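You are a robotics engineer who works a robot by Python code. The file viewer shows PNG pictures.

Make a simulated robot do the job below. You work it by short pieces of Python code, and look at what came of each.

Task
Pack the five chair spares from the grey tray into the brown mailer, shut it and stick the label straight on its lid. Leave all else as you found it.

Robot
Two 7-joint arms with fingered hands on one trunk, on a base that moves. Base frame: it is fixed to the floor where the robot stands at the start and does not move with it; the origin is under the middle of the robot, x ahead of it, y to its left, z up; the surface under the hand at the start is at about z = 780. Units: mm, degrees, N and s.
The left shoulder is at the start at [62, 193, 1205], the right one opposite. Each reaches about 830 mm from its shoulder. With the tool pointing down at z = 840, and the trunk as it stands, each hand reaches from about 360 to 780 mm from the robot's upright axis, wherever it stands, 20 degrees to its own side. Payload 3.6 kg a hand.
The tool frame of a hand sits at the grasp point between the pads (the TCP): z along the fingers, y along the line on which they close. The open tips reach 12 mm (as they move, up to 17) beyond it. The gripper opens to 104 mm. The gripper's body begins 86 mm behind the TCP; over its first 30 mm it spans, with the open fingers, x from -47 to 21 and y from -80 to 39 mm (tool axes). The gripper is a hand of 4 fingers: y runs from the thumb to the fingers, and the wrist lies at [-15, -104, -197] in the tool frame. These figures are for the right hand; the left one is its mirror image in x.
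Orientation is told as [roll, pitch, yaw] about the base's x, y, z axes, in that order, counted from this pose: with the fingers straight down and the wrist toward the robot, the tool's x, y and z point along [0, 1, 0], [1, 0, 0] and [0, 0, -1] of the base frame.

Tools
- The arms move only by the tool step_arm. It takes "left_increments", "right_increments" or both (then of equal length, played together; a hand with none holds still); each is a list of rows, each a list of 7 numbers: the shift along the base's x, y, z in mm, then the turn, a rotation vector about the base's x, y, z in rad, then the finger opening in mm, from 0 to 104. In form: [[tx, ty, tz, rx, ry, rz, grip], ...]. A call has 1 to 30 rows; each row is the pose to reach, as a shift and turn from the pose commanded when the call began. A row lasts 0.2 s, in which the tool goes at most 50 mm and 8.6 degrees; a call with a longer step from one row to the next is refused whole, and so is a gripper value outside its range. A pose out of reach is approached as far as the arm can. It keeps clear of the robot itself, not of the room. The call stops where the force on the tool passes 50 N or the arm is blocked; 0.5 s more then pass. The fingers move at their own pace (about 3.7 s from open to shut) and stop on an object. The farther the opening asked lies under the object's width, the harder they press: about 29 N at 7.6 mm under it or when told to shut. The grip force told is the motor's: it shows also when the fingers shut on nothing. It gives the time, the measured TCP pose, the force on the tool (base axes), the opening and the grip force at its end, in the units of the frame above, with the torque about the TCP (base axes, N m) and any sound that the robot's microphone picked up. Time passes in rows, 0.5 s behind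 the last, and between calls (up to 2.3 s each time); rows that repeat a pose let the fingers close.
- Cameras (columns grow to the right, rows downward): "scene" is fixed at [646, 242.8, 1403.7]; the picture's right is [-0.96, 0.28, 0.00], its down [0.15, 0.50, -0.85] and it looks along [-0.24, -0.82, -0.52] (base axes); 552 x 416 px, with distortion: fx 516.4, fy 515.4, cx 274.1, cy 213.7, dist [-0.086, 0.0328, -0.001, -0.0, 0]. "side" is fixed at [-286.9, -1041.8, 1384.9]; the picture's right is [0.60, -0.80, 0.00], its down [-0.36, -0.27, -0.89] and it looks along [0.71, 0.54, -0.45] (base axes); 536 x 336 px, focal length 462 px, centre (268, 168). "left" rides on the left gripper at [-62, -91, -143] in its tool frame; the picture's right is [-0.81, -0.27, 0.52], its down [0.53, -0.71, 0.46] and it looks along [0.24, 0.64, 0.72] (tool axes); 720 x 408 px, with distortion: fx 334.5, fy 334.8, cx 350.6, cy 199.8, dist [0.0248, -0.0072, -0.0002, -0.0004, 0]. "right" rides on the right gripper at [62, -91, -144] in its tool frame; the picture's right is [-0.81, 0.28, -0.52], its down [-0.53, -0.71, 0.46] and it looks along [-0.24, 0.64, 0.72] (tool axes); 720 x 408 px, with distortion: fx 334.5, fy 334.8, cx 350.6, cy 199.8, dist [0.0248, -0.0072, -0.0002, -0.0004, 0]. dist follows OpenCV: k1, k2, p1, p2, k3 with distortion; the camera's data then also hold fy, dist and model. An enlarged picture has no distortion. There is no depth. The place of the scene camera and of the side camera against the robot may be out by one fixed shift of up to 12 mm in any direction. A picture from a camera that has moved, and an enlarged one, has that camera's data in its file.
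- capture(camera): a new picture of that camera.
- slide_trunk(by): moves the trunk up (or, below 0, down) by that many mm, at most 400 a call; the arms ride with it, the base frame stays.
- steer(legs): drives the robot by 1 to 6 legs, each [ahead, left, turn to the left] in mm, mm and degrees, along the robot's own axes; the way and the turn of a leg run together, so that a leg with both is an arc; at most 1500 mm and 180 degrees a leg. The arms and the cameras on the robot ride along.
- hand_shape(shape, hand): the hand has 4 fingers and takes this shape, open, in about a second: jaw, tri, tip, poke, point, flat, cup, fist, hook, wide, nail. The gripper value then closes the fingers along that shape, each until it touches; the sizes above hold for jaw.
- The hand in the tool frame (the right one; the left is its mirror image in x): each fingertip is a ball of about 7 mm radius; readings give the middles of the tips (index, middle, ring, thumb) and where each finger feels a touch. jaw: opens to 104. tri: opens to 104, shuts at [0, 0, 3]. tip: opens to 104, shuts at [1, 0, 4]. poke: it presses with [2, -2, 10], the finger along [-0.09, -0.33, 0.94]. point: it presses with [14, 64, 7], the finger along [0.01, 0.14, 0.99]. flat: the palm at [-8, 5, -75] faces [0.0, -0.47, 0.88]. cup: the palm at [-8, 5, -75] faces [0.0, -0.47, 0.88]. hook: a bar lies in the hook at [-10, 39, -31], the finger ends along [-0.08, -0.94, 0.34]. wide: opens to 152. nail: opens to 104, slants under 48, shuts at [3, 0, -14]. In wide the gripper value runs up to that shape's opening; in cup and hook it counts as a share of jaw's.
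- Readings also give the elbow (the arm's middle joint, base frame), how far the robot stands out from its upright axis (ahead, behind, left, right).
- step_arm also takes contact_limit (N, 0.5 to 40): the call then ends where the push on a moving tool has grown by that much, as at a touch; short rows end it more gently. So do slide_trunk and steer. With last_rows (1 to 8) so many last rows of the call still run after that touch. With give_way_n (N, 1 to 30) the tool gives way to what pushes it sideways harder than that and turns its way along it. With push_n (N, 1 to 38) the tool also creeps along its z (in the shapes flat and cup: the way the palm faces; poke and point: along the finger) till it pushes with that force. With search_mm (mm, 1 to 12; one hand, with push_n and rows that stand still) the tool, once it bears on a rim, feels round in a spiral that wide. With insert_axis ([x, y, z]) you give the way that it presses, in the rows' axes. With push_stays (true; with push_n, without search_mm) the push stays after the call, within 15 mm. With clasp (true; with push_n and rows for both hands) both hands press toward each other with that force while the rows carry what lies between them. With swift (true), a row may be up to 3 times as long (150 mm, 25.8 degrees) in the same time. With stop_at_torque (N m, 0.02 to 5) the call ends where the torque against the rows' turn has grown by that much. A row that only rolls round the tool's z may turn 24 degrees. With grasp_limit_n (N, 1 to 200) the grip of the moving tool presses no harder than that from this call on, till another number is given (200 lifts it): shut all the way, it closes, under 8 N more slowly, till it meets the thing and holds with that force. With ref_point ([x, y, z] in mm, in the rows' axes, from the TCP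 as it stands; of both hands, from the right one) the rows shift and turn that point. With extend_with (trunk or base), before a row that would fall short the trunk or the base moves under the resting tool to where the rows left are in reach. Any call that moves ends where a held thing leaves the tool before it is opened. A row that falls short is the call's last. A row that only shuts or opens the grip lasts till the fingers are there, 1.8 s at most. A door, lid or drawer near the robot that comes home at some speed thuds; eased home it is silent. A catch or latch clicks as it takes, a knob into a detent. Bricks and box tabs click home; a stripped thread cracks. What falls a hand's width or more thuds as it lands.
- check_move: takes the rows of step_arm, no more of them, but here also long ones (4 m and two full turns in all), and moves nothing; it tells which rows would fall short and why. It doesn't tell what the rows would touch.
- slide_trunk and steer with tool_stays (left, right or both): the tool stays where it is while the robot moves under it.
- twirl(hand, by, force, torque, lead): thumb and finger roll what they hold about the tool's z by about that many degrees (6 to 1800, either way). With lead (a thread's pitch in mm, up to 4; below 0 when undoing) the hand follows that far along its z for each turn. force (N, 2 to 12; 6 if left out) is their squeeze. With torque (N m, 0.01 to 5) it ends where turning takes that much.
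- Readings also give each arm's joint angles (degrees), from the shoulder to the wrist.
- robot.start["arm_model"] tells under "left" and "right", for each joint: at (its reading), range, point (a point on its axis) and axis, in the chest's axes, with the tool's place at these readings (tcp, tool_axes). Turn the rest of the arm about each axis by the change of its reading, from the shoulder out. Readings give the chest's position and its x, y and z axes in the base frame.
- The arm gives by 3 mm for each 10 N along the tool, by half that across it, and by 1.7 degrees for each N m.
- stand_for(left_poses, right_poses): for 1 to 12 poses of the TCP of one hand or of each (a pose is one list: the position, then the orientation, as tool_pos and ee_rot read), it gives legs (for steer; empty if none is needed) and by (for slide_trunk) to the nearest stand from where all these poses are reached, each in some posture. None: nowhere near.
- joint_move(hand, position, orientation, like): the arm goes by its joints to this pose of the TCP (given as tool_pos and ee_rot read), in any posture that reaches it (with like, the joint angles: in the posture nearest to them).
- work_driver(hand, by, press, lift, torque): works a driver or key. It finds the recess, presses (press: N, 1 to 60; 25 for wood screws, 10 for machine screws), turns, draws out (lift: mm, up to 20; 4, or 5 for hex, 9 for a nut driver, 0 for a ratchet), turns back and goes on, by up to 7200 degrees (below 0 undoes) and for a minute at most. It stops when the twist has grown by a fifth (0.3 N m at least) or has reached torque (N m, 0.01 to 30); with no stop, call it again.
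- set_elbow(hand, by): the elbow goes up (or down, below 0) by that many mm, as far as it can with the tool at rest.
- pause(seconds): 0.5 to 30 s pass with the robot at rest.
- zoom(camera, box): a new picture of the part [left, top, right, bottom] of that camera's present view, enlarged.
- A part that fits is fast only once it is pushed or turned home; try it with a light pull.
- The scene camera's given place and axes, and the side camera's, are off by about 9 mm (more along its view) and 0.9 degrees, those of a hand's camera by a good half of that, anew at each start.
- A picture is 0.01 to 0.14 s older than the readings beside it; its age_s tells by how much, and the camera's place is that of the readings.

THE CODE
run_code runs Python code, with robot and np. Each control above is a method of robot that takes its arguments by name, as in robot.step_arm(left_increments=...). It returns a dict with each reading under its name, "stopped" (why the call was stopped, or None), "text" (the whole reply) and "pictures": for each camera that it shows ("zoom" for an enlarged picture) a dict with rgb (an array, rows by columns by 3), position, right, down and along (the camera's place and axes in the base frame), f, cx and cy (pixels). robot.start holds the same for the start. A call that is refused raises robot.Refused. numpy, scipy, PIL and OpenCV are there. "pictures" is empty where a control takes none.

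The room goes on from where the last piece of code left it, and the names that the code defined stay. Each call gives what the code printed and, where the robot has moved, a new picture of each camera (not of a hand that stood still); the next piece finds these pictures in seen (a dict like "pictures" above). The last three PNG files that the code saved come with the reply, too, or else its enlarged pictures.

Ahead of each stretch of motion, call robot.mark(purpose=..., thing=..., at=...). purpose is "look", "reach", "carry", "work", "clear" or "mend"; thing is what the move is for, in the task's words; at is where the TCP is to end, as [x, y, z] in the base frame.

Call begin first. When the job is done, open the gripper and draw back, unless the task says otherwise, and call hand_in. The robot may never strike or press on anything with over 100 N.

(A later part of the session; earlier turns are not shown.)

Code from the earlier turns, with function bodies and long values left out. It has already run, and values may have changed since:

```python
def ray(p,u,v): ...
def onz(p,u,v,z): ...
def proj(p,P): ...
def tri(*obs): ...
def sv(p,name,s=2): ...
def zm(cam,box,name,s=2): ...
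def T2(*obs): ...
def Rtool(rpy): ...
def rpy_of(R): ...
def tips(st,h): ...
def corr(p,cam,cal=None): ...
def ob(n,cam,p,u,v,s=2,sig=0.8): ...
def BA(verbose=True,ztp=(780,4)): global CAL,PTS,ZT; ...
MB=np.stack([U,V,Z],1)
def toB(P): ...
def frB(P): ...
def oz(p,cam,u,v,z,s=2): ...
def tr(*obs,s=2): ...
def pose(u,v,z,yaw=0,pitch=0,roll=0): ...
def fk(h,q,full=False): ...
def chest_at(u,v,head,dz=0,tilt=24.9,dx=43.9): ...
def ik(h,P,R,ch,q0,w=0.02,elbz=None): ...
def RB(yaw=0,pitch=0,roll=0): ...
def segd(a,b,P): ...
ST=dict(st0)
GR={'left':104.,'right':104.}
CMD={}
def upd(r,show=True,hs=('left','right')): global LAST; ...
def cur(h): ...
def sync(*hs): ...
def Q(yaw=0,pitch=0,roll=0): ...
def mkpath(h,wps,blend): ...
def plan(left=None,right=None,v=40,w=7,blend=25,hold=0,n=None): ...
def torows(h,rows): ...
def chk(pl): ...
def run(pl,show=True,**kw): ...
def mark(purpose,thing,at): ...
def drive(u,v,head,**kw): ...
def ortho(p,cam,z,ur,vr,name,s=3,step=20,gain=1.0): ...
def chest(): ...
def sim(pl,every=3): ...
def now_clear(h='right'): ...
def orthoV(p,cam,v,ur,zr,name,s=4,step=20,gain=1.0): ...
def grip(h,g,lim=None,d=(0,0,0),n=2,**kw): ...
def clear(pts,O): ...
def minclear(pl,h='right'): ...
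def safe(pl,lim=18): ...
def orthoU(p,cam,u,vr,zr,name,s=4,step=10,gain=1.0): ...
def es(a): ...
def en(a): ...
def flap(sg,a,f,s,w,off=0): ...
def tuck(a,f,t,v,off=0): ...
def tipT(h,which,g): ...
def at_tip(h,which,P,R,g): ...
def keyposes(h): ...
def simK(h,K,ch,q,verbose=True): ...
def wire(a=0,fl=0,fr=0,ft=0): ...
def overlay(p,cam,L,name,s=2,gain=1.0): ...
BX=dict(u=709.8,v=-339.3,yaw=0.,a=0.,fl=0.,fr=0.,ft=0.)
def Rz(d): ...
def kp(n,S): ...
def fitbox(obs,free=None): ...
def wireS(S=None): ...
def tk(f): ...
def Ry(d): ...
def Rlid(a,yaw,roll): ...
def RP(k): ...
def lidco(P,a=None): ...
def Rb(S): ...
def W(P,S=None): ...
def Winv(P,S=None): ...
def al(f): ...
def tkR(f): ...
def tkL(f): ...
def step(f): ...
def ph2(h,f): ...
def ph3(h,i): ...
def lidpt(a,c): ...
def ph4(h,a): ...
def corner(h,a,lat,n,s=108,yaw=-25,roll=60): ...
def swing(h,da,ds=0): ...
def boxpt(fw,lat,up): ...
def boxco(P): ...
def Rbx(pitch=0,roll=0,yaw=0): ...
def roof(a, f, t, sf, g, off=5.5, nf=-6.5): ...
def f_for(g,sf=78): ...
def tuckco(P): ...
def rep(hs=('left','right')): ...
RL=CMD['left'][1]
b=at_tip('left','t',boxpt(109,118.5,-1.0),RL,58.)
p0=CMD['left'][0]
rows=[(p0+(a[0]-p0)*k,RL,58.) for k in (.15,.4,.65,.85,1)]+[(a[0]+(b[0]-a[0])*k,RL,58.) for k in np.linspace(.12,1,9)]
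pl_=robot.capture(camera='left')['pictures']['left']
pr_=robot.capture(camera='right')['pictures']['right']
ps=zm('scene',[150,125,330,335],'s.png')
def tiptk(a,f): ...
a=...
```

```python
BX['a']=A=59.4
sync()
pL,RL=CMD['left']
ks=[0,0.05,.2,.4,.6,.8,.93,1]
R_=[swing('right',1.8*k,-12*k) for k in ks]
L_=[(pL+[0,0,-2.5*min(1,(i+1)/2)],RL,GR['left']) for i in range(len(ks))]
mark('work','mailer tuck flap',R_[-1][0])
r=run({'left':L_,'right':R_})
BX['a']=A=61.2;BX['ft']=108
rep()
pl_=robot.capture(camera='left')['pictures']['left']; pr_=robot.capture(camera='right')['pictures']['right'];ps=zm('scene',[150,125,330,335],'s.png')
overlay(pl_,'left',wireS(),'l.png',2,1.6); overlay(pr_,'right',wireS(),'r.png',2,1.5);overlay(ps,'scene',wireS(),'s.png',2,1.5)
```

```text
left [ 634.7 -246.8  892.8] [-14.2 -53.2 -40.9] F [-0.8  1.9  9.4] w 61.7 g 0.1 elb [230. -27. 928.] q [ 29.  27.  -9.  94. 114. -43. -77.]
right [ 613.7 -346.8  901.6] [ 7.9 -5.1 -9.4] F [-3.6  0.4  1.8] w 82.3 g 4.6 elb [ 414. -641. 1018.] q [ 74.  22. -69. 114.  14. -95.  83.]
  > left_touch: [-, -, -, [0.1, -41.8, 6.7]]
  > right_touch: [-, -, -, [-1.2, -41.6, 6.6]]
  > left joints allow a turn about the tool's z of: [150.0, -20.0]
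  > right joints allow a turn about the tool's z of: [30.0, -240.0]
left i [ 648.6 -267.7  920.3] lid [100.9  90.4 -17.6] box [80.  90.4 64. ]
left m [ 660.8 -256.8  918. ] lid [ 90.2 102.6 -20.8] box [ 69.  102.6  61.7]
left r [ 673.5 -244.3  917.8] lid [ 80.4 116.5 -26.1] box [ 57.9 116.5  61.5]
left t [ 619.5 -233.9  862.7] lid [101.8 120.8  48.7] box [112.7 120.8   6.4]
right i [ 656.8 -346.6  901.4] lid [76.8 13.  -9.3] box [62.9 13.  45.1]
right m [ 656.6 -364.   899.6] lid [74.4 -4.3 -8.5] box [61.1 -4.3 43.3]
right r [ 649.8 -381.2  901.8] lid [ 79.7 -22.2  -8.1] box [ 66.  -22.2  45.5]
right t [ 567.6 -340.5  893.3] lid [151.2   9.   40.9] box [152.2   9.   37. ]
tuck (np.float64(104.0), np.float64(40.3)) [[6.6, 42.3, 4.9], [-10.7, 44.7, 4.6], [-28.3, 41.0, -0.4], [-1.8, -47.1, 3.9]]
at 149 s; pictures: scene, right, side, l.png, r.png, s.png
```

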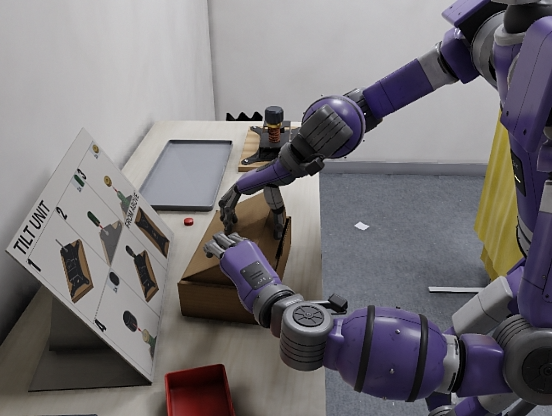

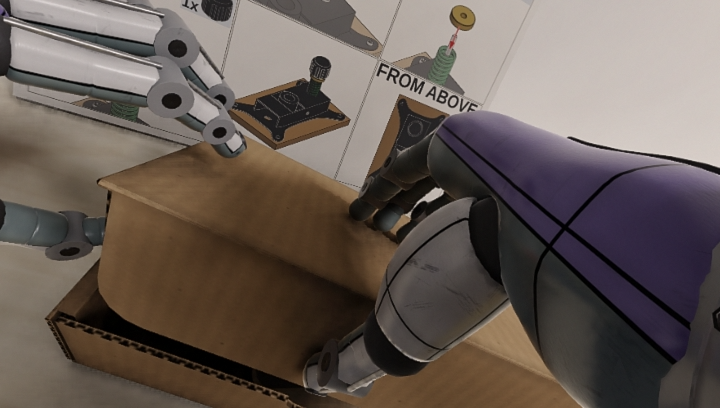

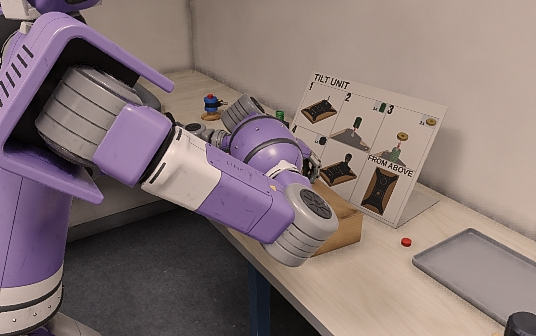

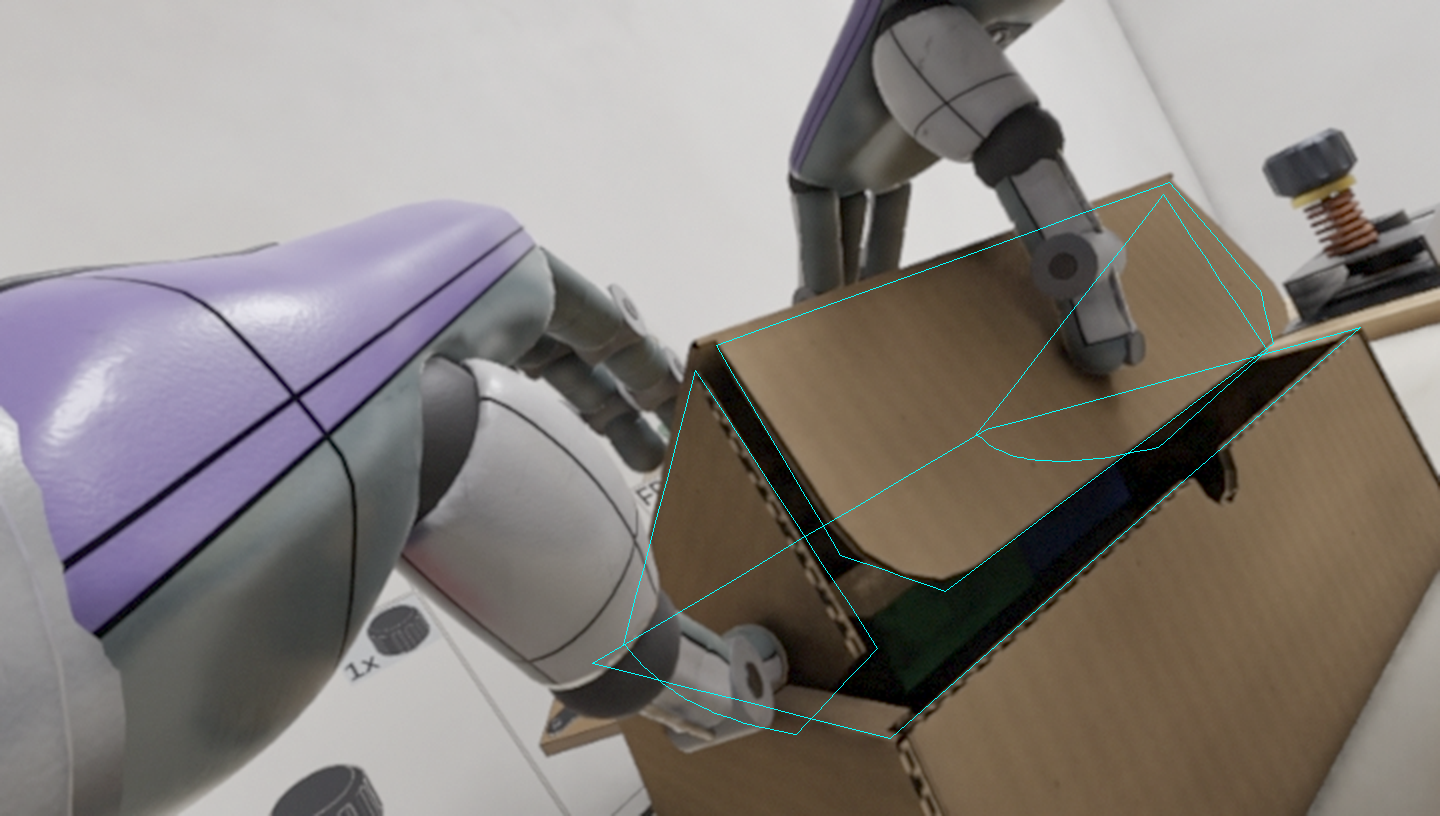

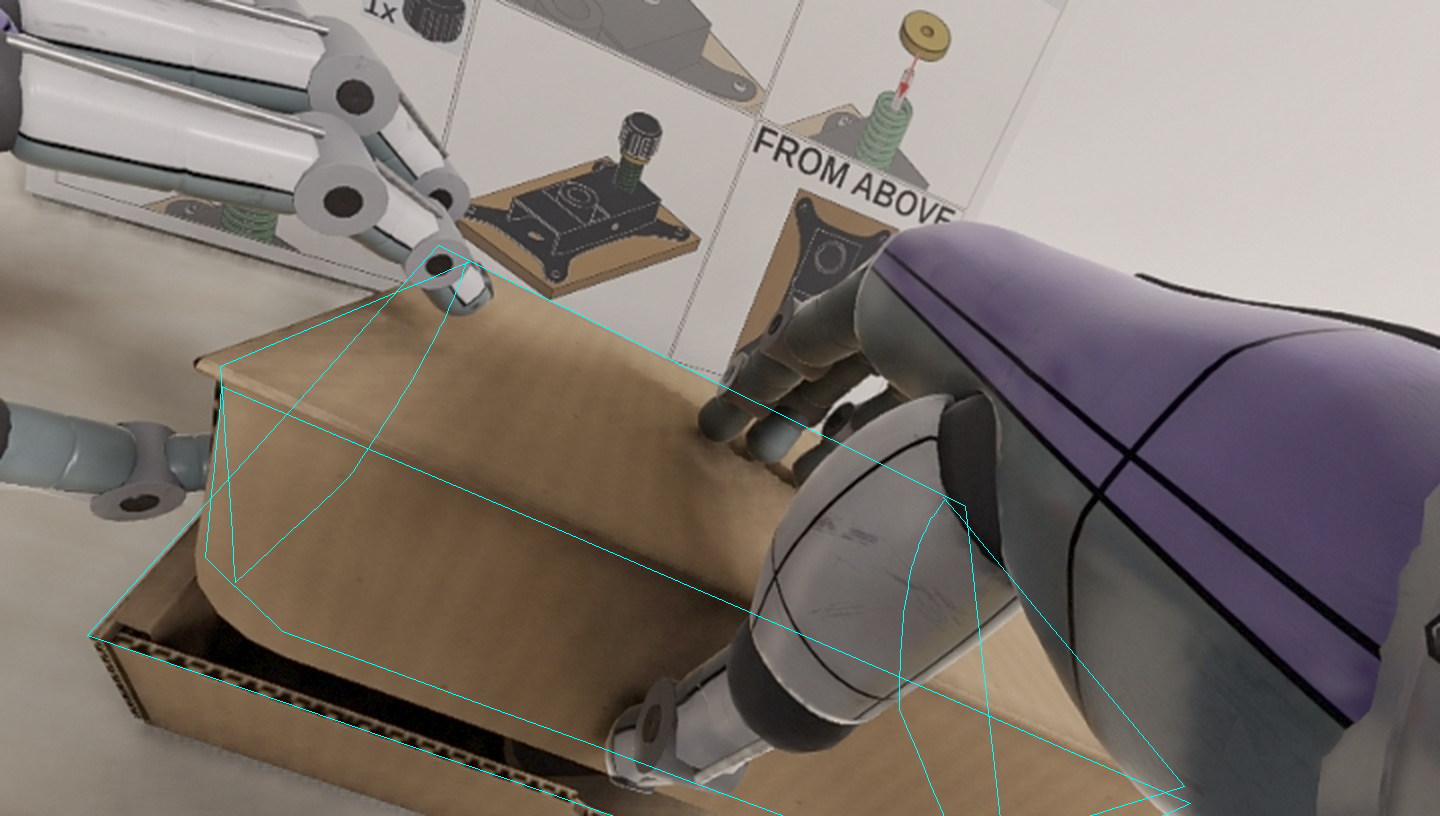

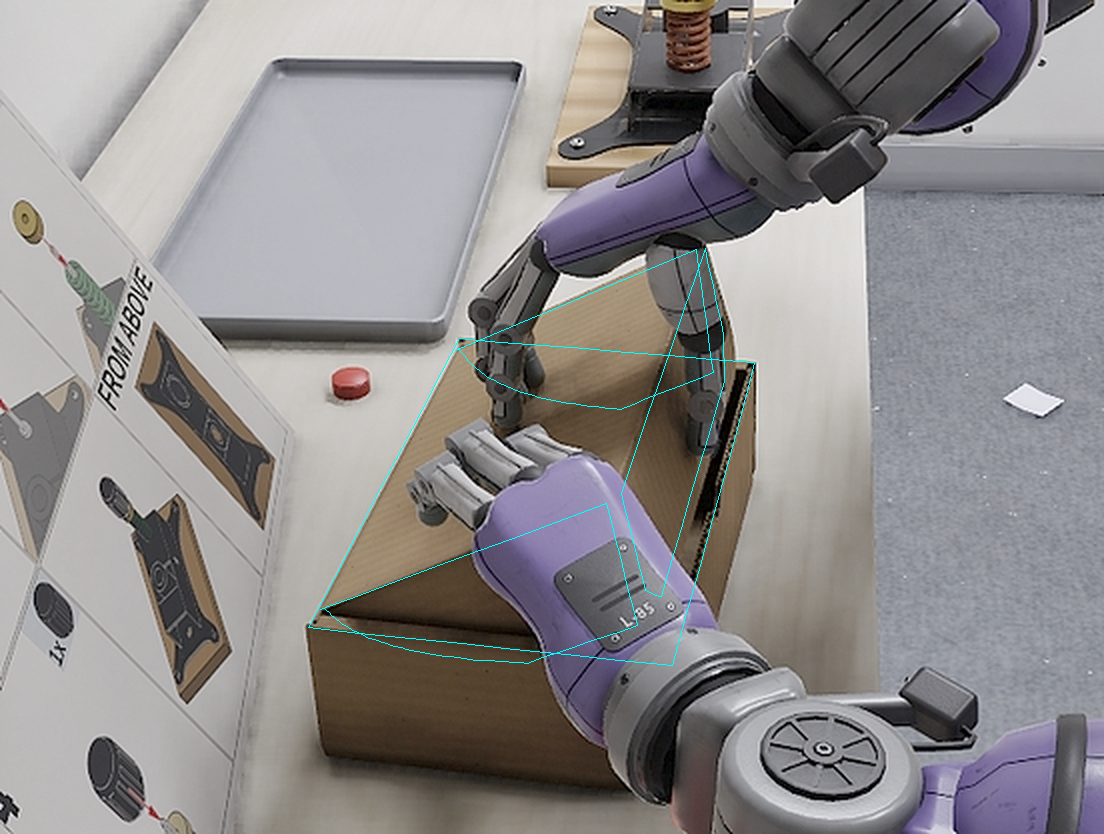

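```python
BX['a']=A=60.2
seq=[(0.2,-1.2),(.8,-2.6),(2,-3.5),(3.6,-3.5),(5.4,-3.5),(7.2,-3.5),(8.8,-3),(9.7,-2.5),(10,-2)]
R_=[swing('right',da,ds) for da,ds in seq]
mark('work','mailer lid',R_[-1][0])
r=run({'right':R_},contact_limit=10)
BX['a']=A=70.2;BX['ft']=106
rep(['right'])
pl_=robot.capture(camera='left')['pictures']['left']; pr_=robot.capture(camera='right')['pictures']['right'];ps=zm('scene',[150,125,330,335],'s.png')
overlay(pl_,'left',wireS(),'l.png',2,1.6); overlay(pr_,'right',wireS(),'r.png',2,1.5);overlay(ps,'scene',wireS(),'s.png',2,1.5)
```

```text
right [ 609.5 -346.6  882.2] [  8.4 -15.1  -9.3] F [-4.5  0.1  2.5] w 82.3 g 5.1 elb [ 395. -647. 1001.] q [ 70.  24. -75. 116.  -2. -92.  87.]
  > left_touch: [-, -, -, [-0.8, -43.4, 4.3]]
  > right_touch: [-, -, [-28.4, 37.9, 5.0], [-1.2, -41.9, 5.6]]
  > right joints allow a turn about the tool's z of: [70.0, -90.0]
right i [ 652.  -346.2  889.5] lid [74.9 12.8 -8.3] box [67.7 12.8 33.2]
right m [ 652.1 -363.6  887.9] lid [72.5 -4.4 -7.5] box [65.6 -4.4 31.6]
right r [ 645.9 -379.6  889.4] lid [ 77.1 -21.1  -7.5] box [ 70.  -21.1  33.1]
right t [ 565.5 -340.7  866. ] lid [148.4   8.5  43.2] box [154.3   8.5   9.7]
tuck (np.float64(106.9), np.float64(42.9)) [[6.6, 42.3, 4.9], [-10.7, 44.7, 4.6], [-27.0, 41.7, -0.2], [-1.8, -47.1, 3.9]]
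at 151 s; pictures: scene, right, side, l.png, r.png, s.png
```

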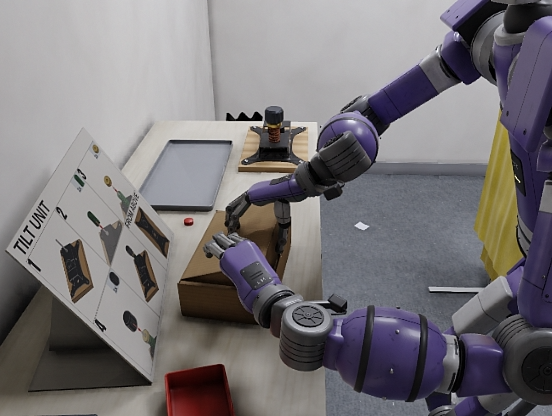

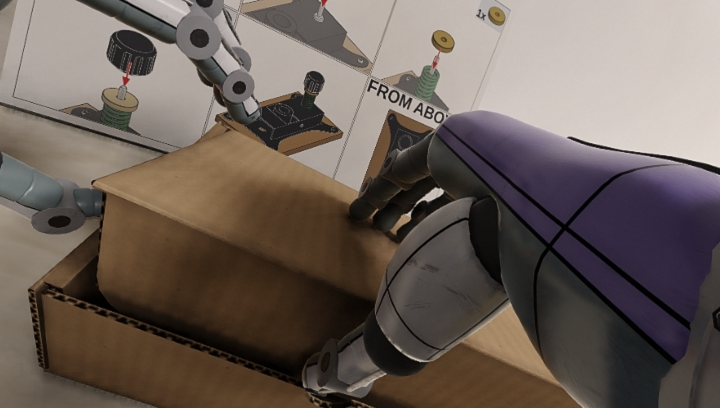

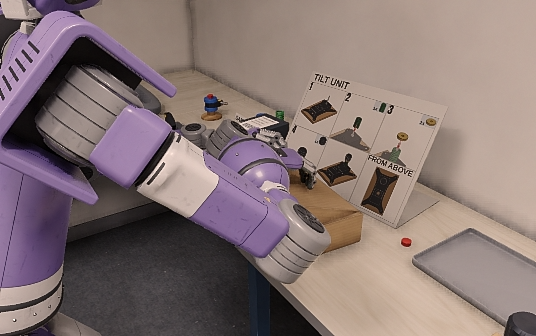

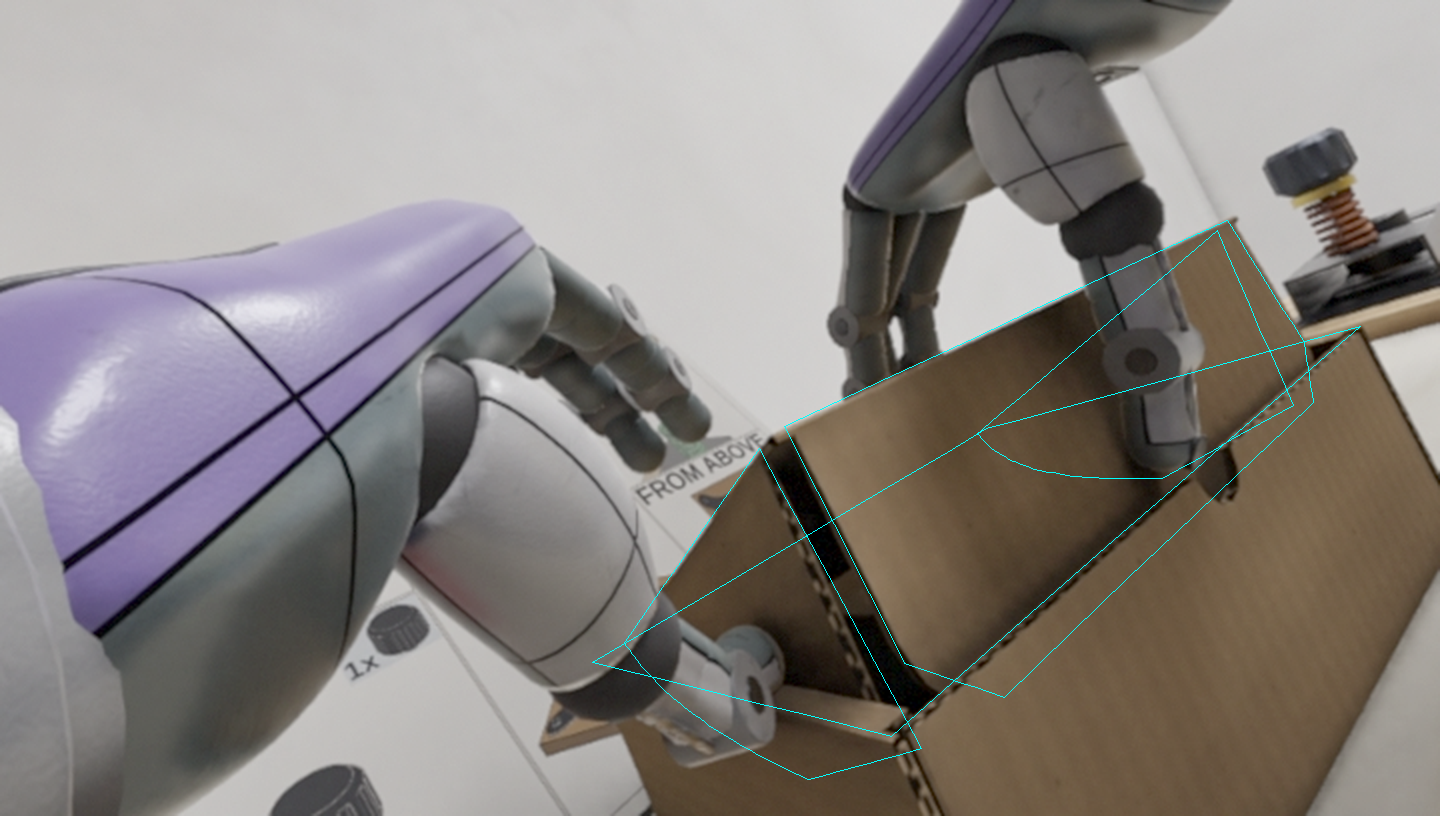

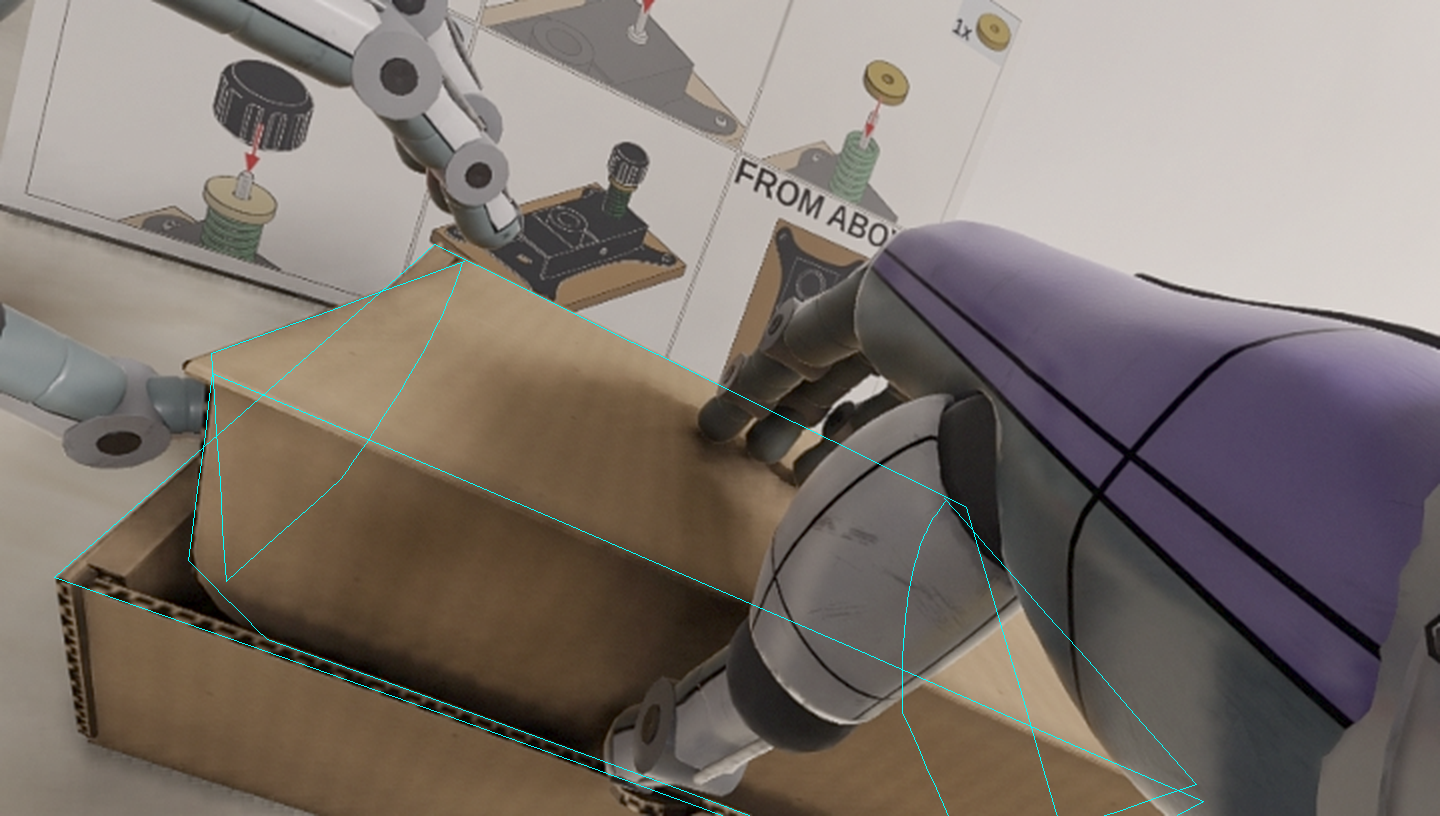

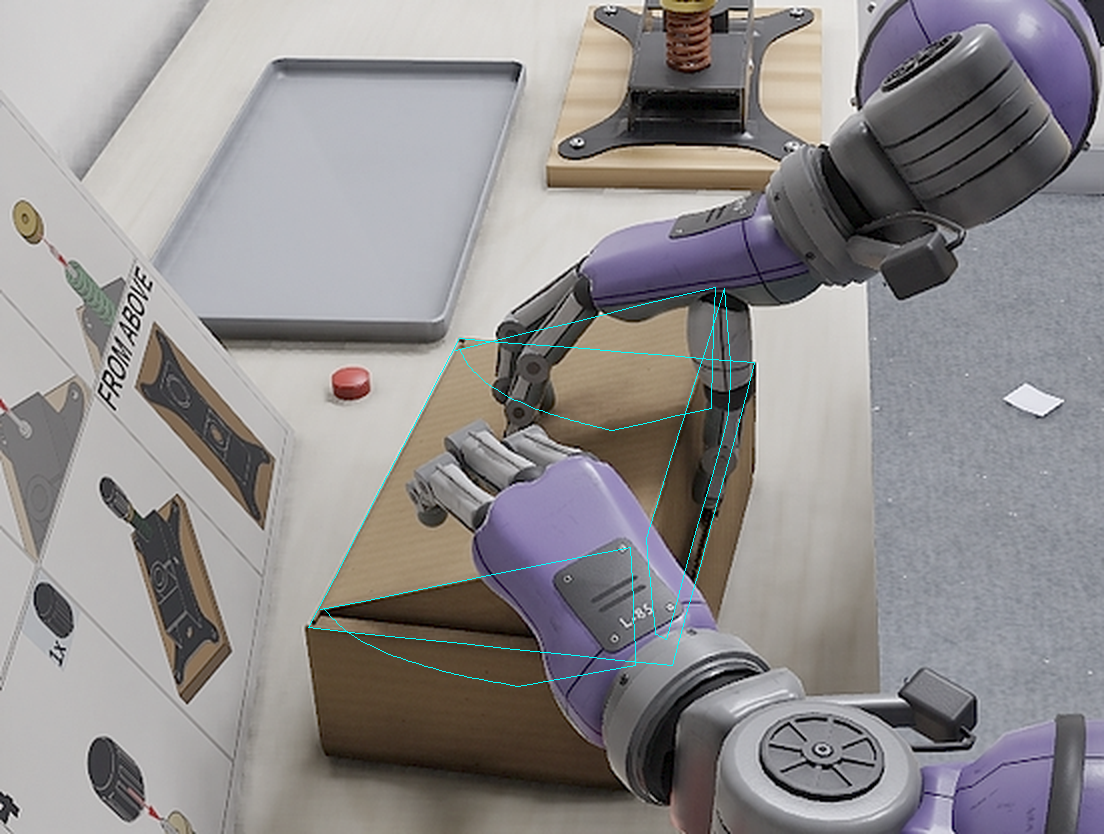

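```python
sync('right');RR=CMD['right'][1]
m0=toB(tips(ST,'right')[1]);off=m0-CMD['right'][0]
g=86.;off1=RR@tipT('right','m',g)
path=[(70.3,85),(71,100),(73,115),(77,127),(82,133),(87,134),(89.5,134)]
wp=[(lidpt(a,[s,-2,-7.5])-(off+(off1-off)*min(1,(i+1)/2)),RR,g) for i,(a,s) in enumerate(path)]
pl=plan(right=wp,v=5,blend=8)
e=pl['right'][-1][0]
pl['right']+=[(e+[0,0,-d],RR,g) for d in (1.5,3,4.5,6,7.5)]
c=chk(pl)
if 'every row' in c['text']:
    mark('work','mailer lid',e)
    r=run(pl,contact_limit=13)
    BX['a']=A=90;BX['ft']=90
    rep(['right'])
    pl_=robot.capture(camera='left')['pictures']['left']; pr_=robot.capture(camera='right')['pictures']['right'];ps=zm('scene',[150,125,330,335],'s.png')
    overlay(pl_,'left',[],'l.png',2,1.6); overlay(pr_,'right',[],'r.png',2,1.5);overlay(ps,'scene',[],'s.png',2,1.5)
```

```text
25 rows: every row is in reach
right fingertips at the last pose, as now bent (base frame): [[436.0, -510.0, 855.0], [431.0, -526.0, 854.0], [420.0, -539.0, 855.0], [356.0, -474.0, 831.0]]
right [ 538.7 -335.4  850.7] [  8.4 -15.9  -9.4] F [-2.2 -0.7  5. ] w 86.0 g 0.1 elb [ 369. -638.  975.] q [ 63.  23. -83. 122. -12. -99.  93.]
  > left_touch: [-, -, -, [-0.6, -43.5, 4.0]]
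  > right_touch: [-, [-16.3, 51.2, 11.0], -, -]
  > right joints allow a turn about the tool's z of: [60.0, -120.0]
right i [ 588.4 -336.4  861.3] lid [131.9  15.4  -5. ] box [131.9  15.4   5. ]
right m [ 585.5 -353.7  859.7] lid [132.9  -2.1  -3.4] box [132.9  -2.1   3.4]
right r [ 583.9 -370.5  861.2] lid [132.6 -19.   -4.9] box [132.6 -19.    4.9]
right t [ 491.9 -327.7  833.5] lid [228.9  13.1  22.8] box [228.9  13.1 -22.8]
tuck (np.float64(22.2), np.float64(77.9)) [[6.7, 50.2, 4.3], [-10.9, 49.7, 3.2], [-27.4, 51.2, -0.3], [-0.6, -50.4, 3.5]]
at 157 s; pictures: scene, right, side, l.png, r.png, s.png
```

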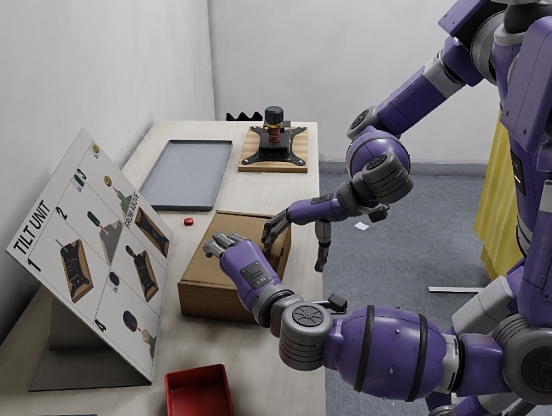

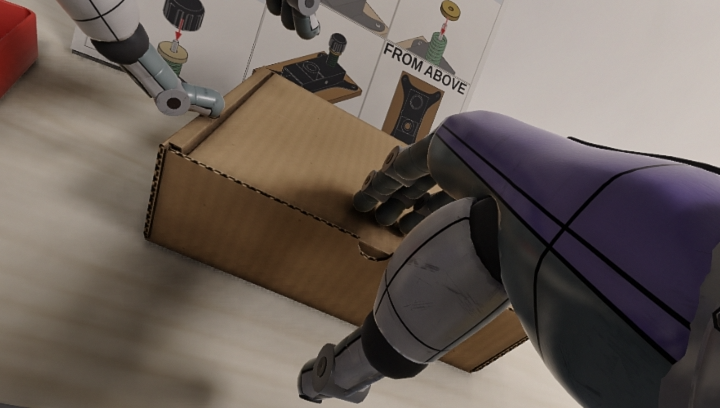

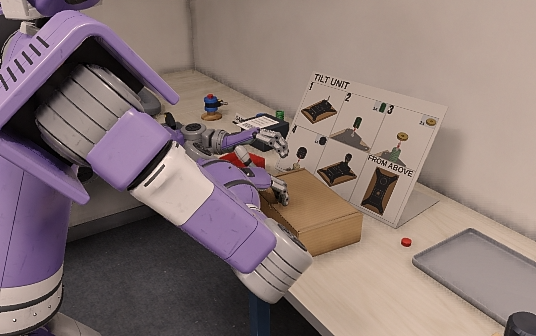

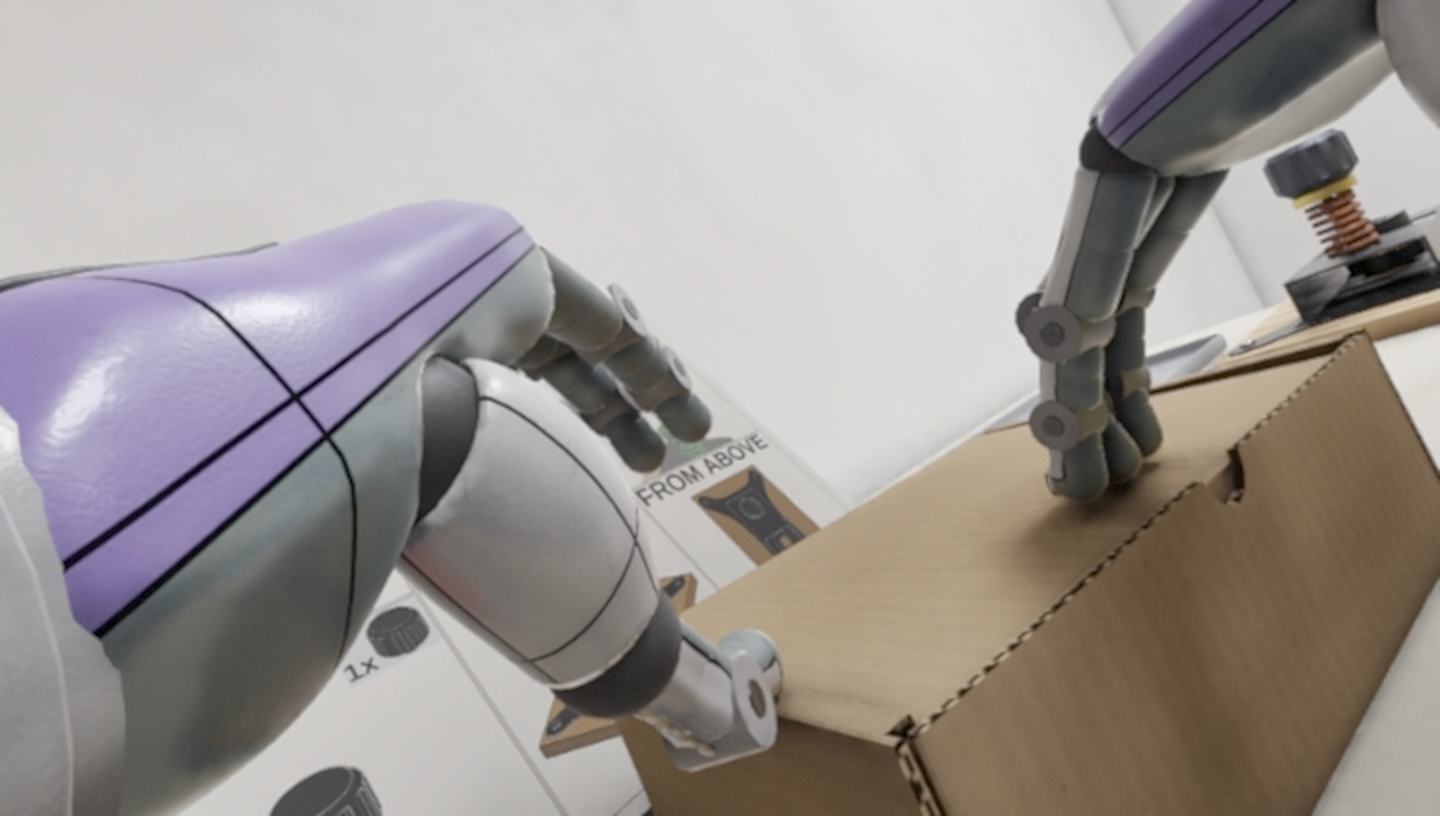

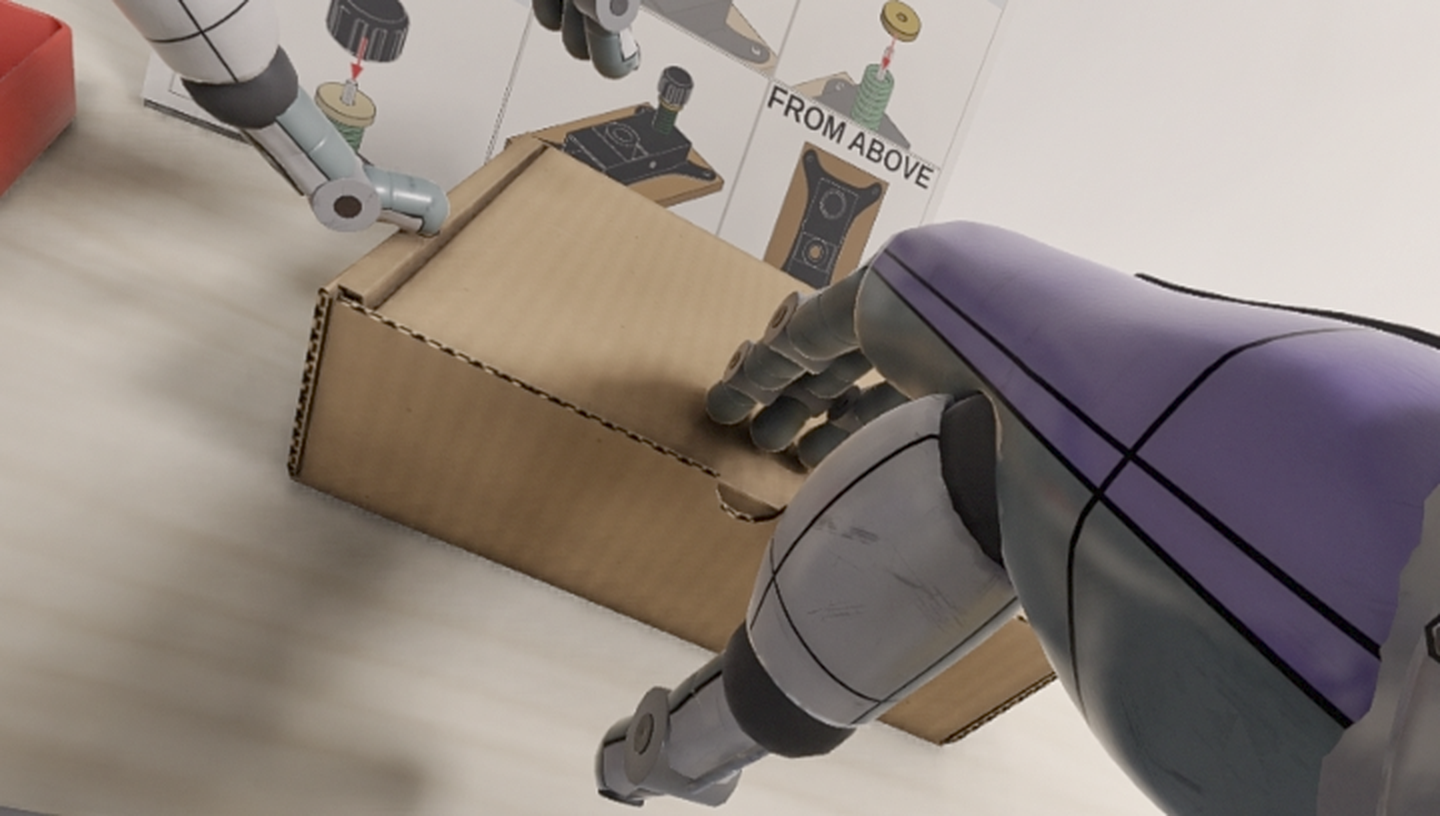

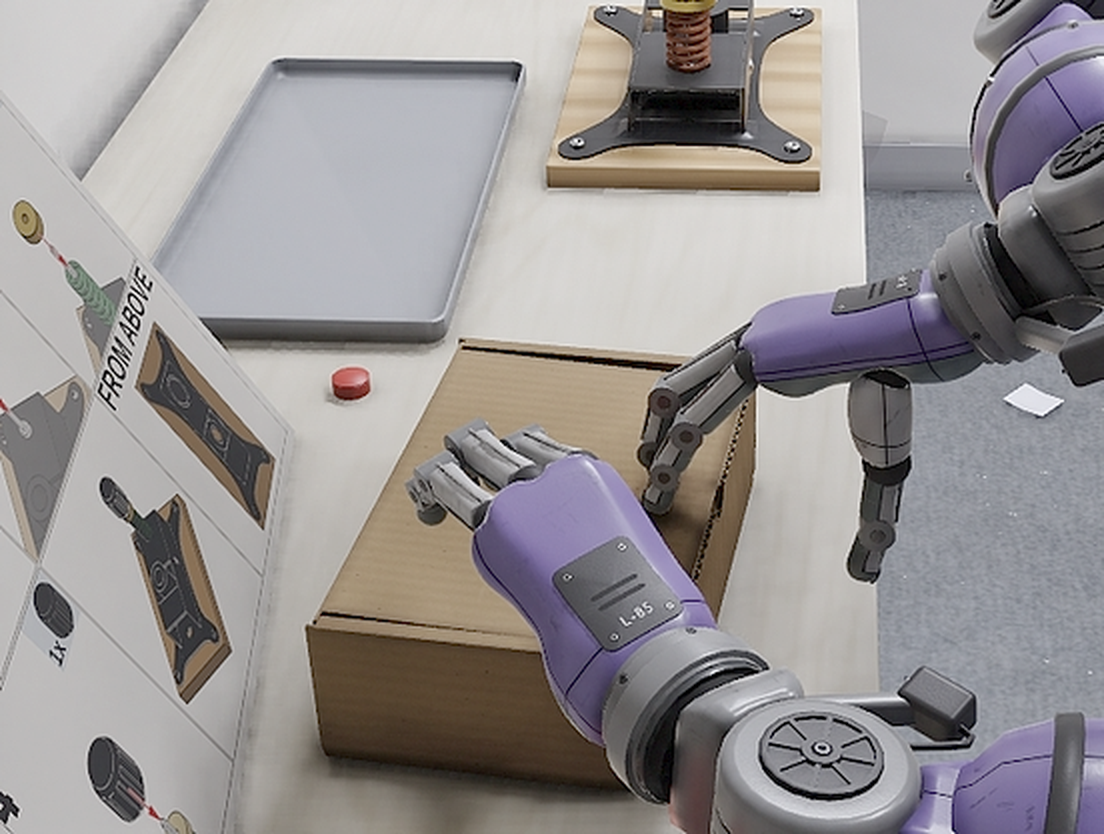

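```python
LBL=np.array([[738.5,120,856.3],[747,44.3,856.3],[862,60.3,856.3],[853.9,136,856.3]])
for cam in ('scene','side'):
    p=robot.capture(camera=cam)['pictures'][cam];print(cam,proj(corr(p,cam),frB(LBL)).round())
pd=zm('side',[215,95,305,165],'d.png')
print(robot.start['pictures'].keys())
import glob;print(sorted(glob.glob('*.png')))
```

```text
scene [[107. 483.]
 [119. 426.]
 [ 26. 431.]
 [  3. 488.]]
side [[236. 125.]
 [251. 132.]
 [279. 122.]
 [264. 116.]]
dict_keys(['scene', 'right', 'left', 'side'])
['d.png', 'l.png', 'r.png', 's.png', 'z1.png', 'z2.png', 'z3.png']
at 157 s; pictures: d.png
```

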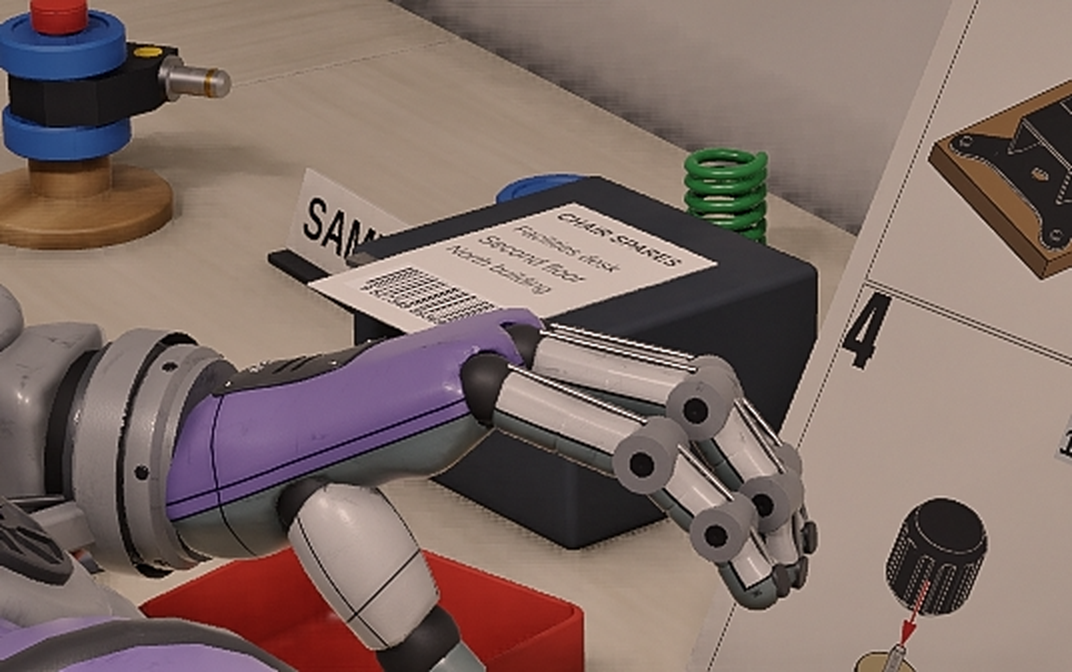

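```python
sync()
RG=Q(7,-60);PG=np.array([755,83.5,859.3])
PRE=PG-Rz(7)@np.array([48,0,-5])
RP=Rbx(4,8,22)
WAIT=at_tip('right','m',boxpt(55,-115,65),RP,20.)
pL,RL=CMD['left'];pR,RR=CMD['right']
pl=plan(left=[(pL+[-2,14,22],RL,30),((640,-130,930),Q(-22,-55,-8),30),((672,45,892),Q(3,-59),30),(PRE,RG,30)],
        right=[(pR+[0,0,22],RR,20),(pR+[35,-25,55],Rbx(-8,8,6),20),(WAIT[0]+[-14,14,0],Rbx(2,8,19),20),WAIT],v=36,w=6)
sim(pl,2);chk(pl)
# later poses
RPL=Rbx(-66,0,0)
late={'left':[(boxpt(122,0,24),RPL,0.)],'right':[at_tip('right','m',boxpt(35,0,7),RP,20.)]}
sim(late,1);chk(late)
sim({'left':[(PG,RG,0)]},1)
```

```text
left 0 [ 634. -237.  908.] [ 29.  29.  -8.  96. 115. -43. -75.] 0.0 elb [227. -16. 934.] knob 778 lid 178
left 2 [ 636. -189.  922.] [ 22.  31.  -2. 102. 113. -35. -72.] 0.0 elb [196.  -3. 938.] knob 799 lid 216
left 4 [ 640. -138.  928.] [ 17.  31.   4. 106. 110. -26. -71.] 0.0 elb [169.   1. 939.] knob 799 lid 247
left 6 [650. -78. 919.] [ 14.  27.  10. 104. 109. -21. -76.] 0.0 elb [157. -14. 932.] knob 799 lid 269
left 8 [661. -14. 905.] [ 16.  22.  16.  99. 110. -19. -83.] 0.0 elb [162. -39. 919.] knob 799 lid 283
left 10 [677.  46. 888.] [ 22.  15.  24.  91. 111. -20. -95.] 0.0 elb [190. -71. 907.] knob 796 lid 285
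left 12 [707.  78. 864.] [  32.   11.   30.   77.  115.  -26. -108.] 0.0 elb [241. -88. 909.] knob 782 lid 275
right 0 [ 539. -336.  865.] [  64.   23.  -82.  124.  -11. -100.   92.] 0.0 elb [ 373. -640.  978.] knob 256 lid 264
right 2 [ 554. -346.  887.] [ 68.  26. -77. 126.  -1. -98.  87.] 0.0 elb [ 384. -657.  997.] knob 239 lid 242
right 4 [ 571. -359.  903.] [ 71.  29. -72. 126.  10. -93.  81.] 0.0 elb [ 393. -675. 1016.] knob 225 lid 219
right 6 [ 587. -389.  912.] [ 73.  36. -67. 125.  22. -86.  74.] 0.0 elb [ 389. -708. 1038.] knob 212 lid 194
right 8 [ 603. -423.  921.] [ 76.  43. -64. 122.  34. -78.  65.] 0.0 elb [ 380. -739. 1061.] knob 209 lid 166
right 10 [ 619. -455.  928.] [ 78.  47. -61. 117.  47. -72.  53.] 0.0 elb [ 374. -758. 1080.] knob 214 lid 147
right 12 [ 631. -469.  928.] [ 79.  48. -60. 112.  53. -69.  46.] 0.0 elb [ 374. -761. 1087.] knob 215 lid 136
13 rows: every row is in reach
left fingertips at the last pose, as now bent (base frame): [[713.0, -172.0, 889.0], [716.0, -156.0, 889.0], [717.0, -138.0, 892.0], [675.0, -158.0, 827.0]]
right fingertips at the last pose, as now bent (base frame): [[489.0, -649.0, 918.0], [488.0, -666.0, 917.0], [488.0, -683.0, 917.0], [388.0, -649.0, 926.0]]
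left 0 [ 597. -353.  880.] [   2.  -23.   -8.  102.  145.  -21. -169.] 0.0 elb [  96. -288.  932.] knob 554 lid 285
right 0 [ 664. -357.  870.] [ 77.  26. -64.  95.  40. -69.  49.] 0.0 elb [ 419. -660. 1039.] knob 225 lid 74
1 rows: left hand would fall short: row 1 (row 1: the arm would meet the robot's body; short by 31.0 mm and 13.0 degrees; another posture of the arm reaches the last pose; with extend_with the robot looks for a place from which the rows are in reach)
left fingertips at the last pose, as now bent (base frame): [[459.0, -544.0, 907.0], [467.0, -529.0, 907.0], [471.0, -512.0, 909.0], [432.0, -524.0, 842.0]]
right fingertips at the last pose, as now bent (base frame): [[557.0, -555.0, 860.0], [556.0, -572.0, 859.0], [556.0, -588.0, 859.0], [456.0, -554.0, 868.0]]
left 0 [755.  84. 859.] [  42.   13.   29.   63.  120.  -28. -118.] 0.0 elb [291. -78. 927.] knob 776 lid 249
at 157 s; pictures: scene, side
```

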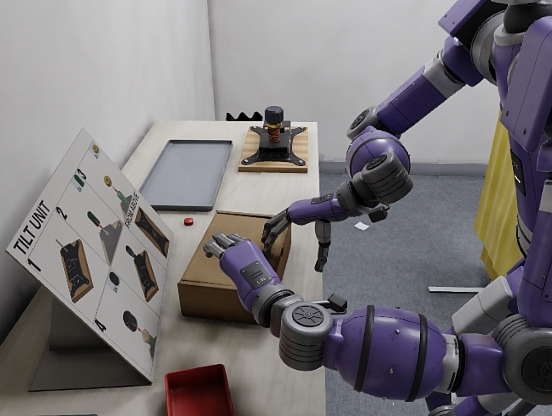

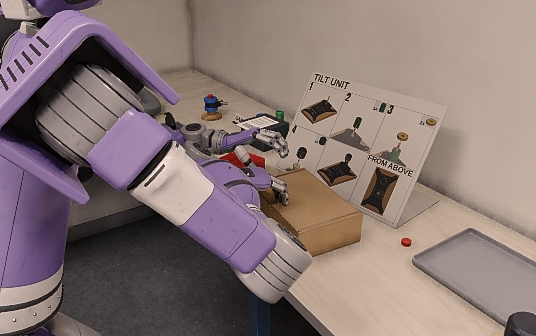

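```python
for dy,pt in ((0,-66),(0,-58),(-8,-62),(-15,-62)):
    RGt=Q(7+dy,-60)
    t=plan(left=[(pL+[-2,14,22],RL,30),((640,-130,930),Q(-22,-55,-8),30),(PRE,RGt,30),(PG,RGt,30),(PG+[0,0,70],RGt,30),((640,20,940),RGt,30),((600,-200,945),Q(dy,-60),30),(boxpt(122,0,85),Q(-6.5+dy,-60),30),(boxpt(122,0,24),Q(-6.5+dy,pt),30)],v=45,w=8)
    print(dy,pt);chk(t)
for ez in (930,960,990,1020):
    q,e,pts=ik('left',frB(boxpt(122,0,24)),MB@Q(-6.5,-62),chest(),np.array(ST['left_joint angles']),w=.002,elbz=ez);print(q.round(),round(e,1),pts[3].round(),pts[5].round())
```

```text
0 -66
25 rows: left hand would fall short: row 22, 23, 24, 25 (row 22: the arm would meet the other arm; short by 48.0 mm and 2.0 degrees; another posture of the arm reaches the last pose; with extend_with the robot looks for a place from which the rows are in reach)
left fingertips at the last pose, as now bent (base frame): [[459.0, -544.0, 907.0], [467.0, -529.0, 907.0], [471.0, -512.0, 909.0], [432.0, -524.0, 842.0]]
0 -58
25 rows: left hand would fall short: row 22, 23, 24, 25 (row 22: the arm would meet the other arm; short by 48.0 mm and 2.0 degrees; another posture of the arm reaches the last pose; with extend_with the robot looks for a place from which the rows are in reach)
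left fingertips at the last pose, as now bent (base frame): [[463.0, -546.0, 904.0], [470.0, -531.0, 904.0], [475.0, -514.0, 907.0], [428.0, -522.0, 844.0]]
-8 -62
25 rows: left hand would fall short: row 22, 23, 24 (row 22: the arm would meet the other arm; short by 16.0 mm and 1.0 degrees; another posture of the arm reaches the last pose; with extend_with the robot looks for a place from which the rows are in reach)
left fingertips at the last pose, as now bent (base frame): [[459.0, -547.0, 906.0], [468.0, -533.0, 906.0], [475.0, -517.0, 908.0], [431.0, -521.0, 843.0]]
-15 -62
25 rows: left hand would fall short: row 23 (row 23: the arm would meet the other arm; short by 26.0 mm and 1.0 degrees; another posture of the arm reaches the last pose; with extend_with the robot looks for a place from which the rows are in reach)
left fingertips at the last pose, as now bent (base frame): [[457.0, -549.0, 906.0], [468.0, -536.0, 906.0], [477.0, -521.0, 908.0], [432.0, -520.0, 843.0]]
[  2. -21. -11. 105. -33.  13.   9.] 0.0 [  93. -279.  929.] [ 377. -313.  881.]
[  2. -23. -10. 105. -41.  15.  16.] 0.0 [  93. -289.  933.] [ 377. -313.  881.]
[  2. -23. -10. 105. -41.  15.  16.] 0.0 [  93. -289.  933.] [ 376. -313.  881.]
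[  2. -23. -10. 105. -41.  15.  16.] 0.1 [  93. -289.  933.] [ 376. -313.  881.]
at 157 s; pictures: scene, side
```

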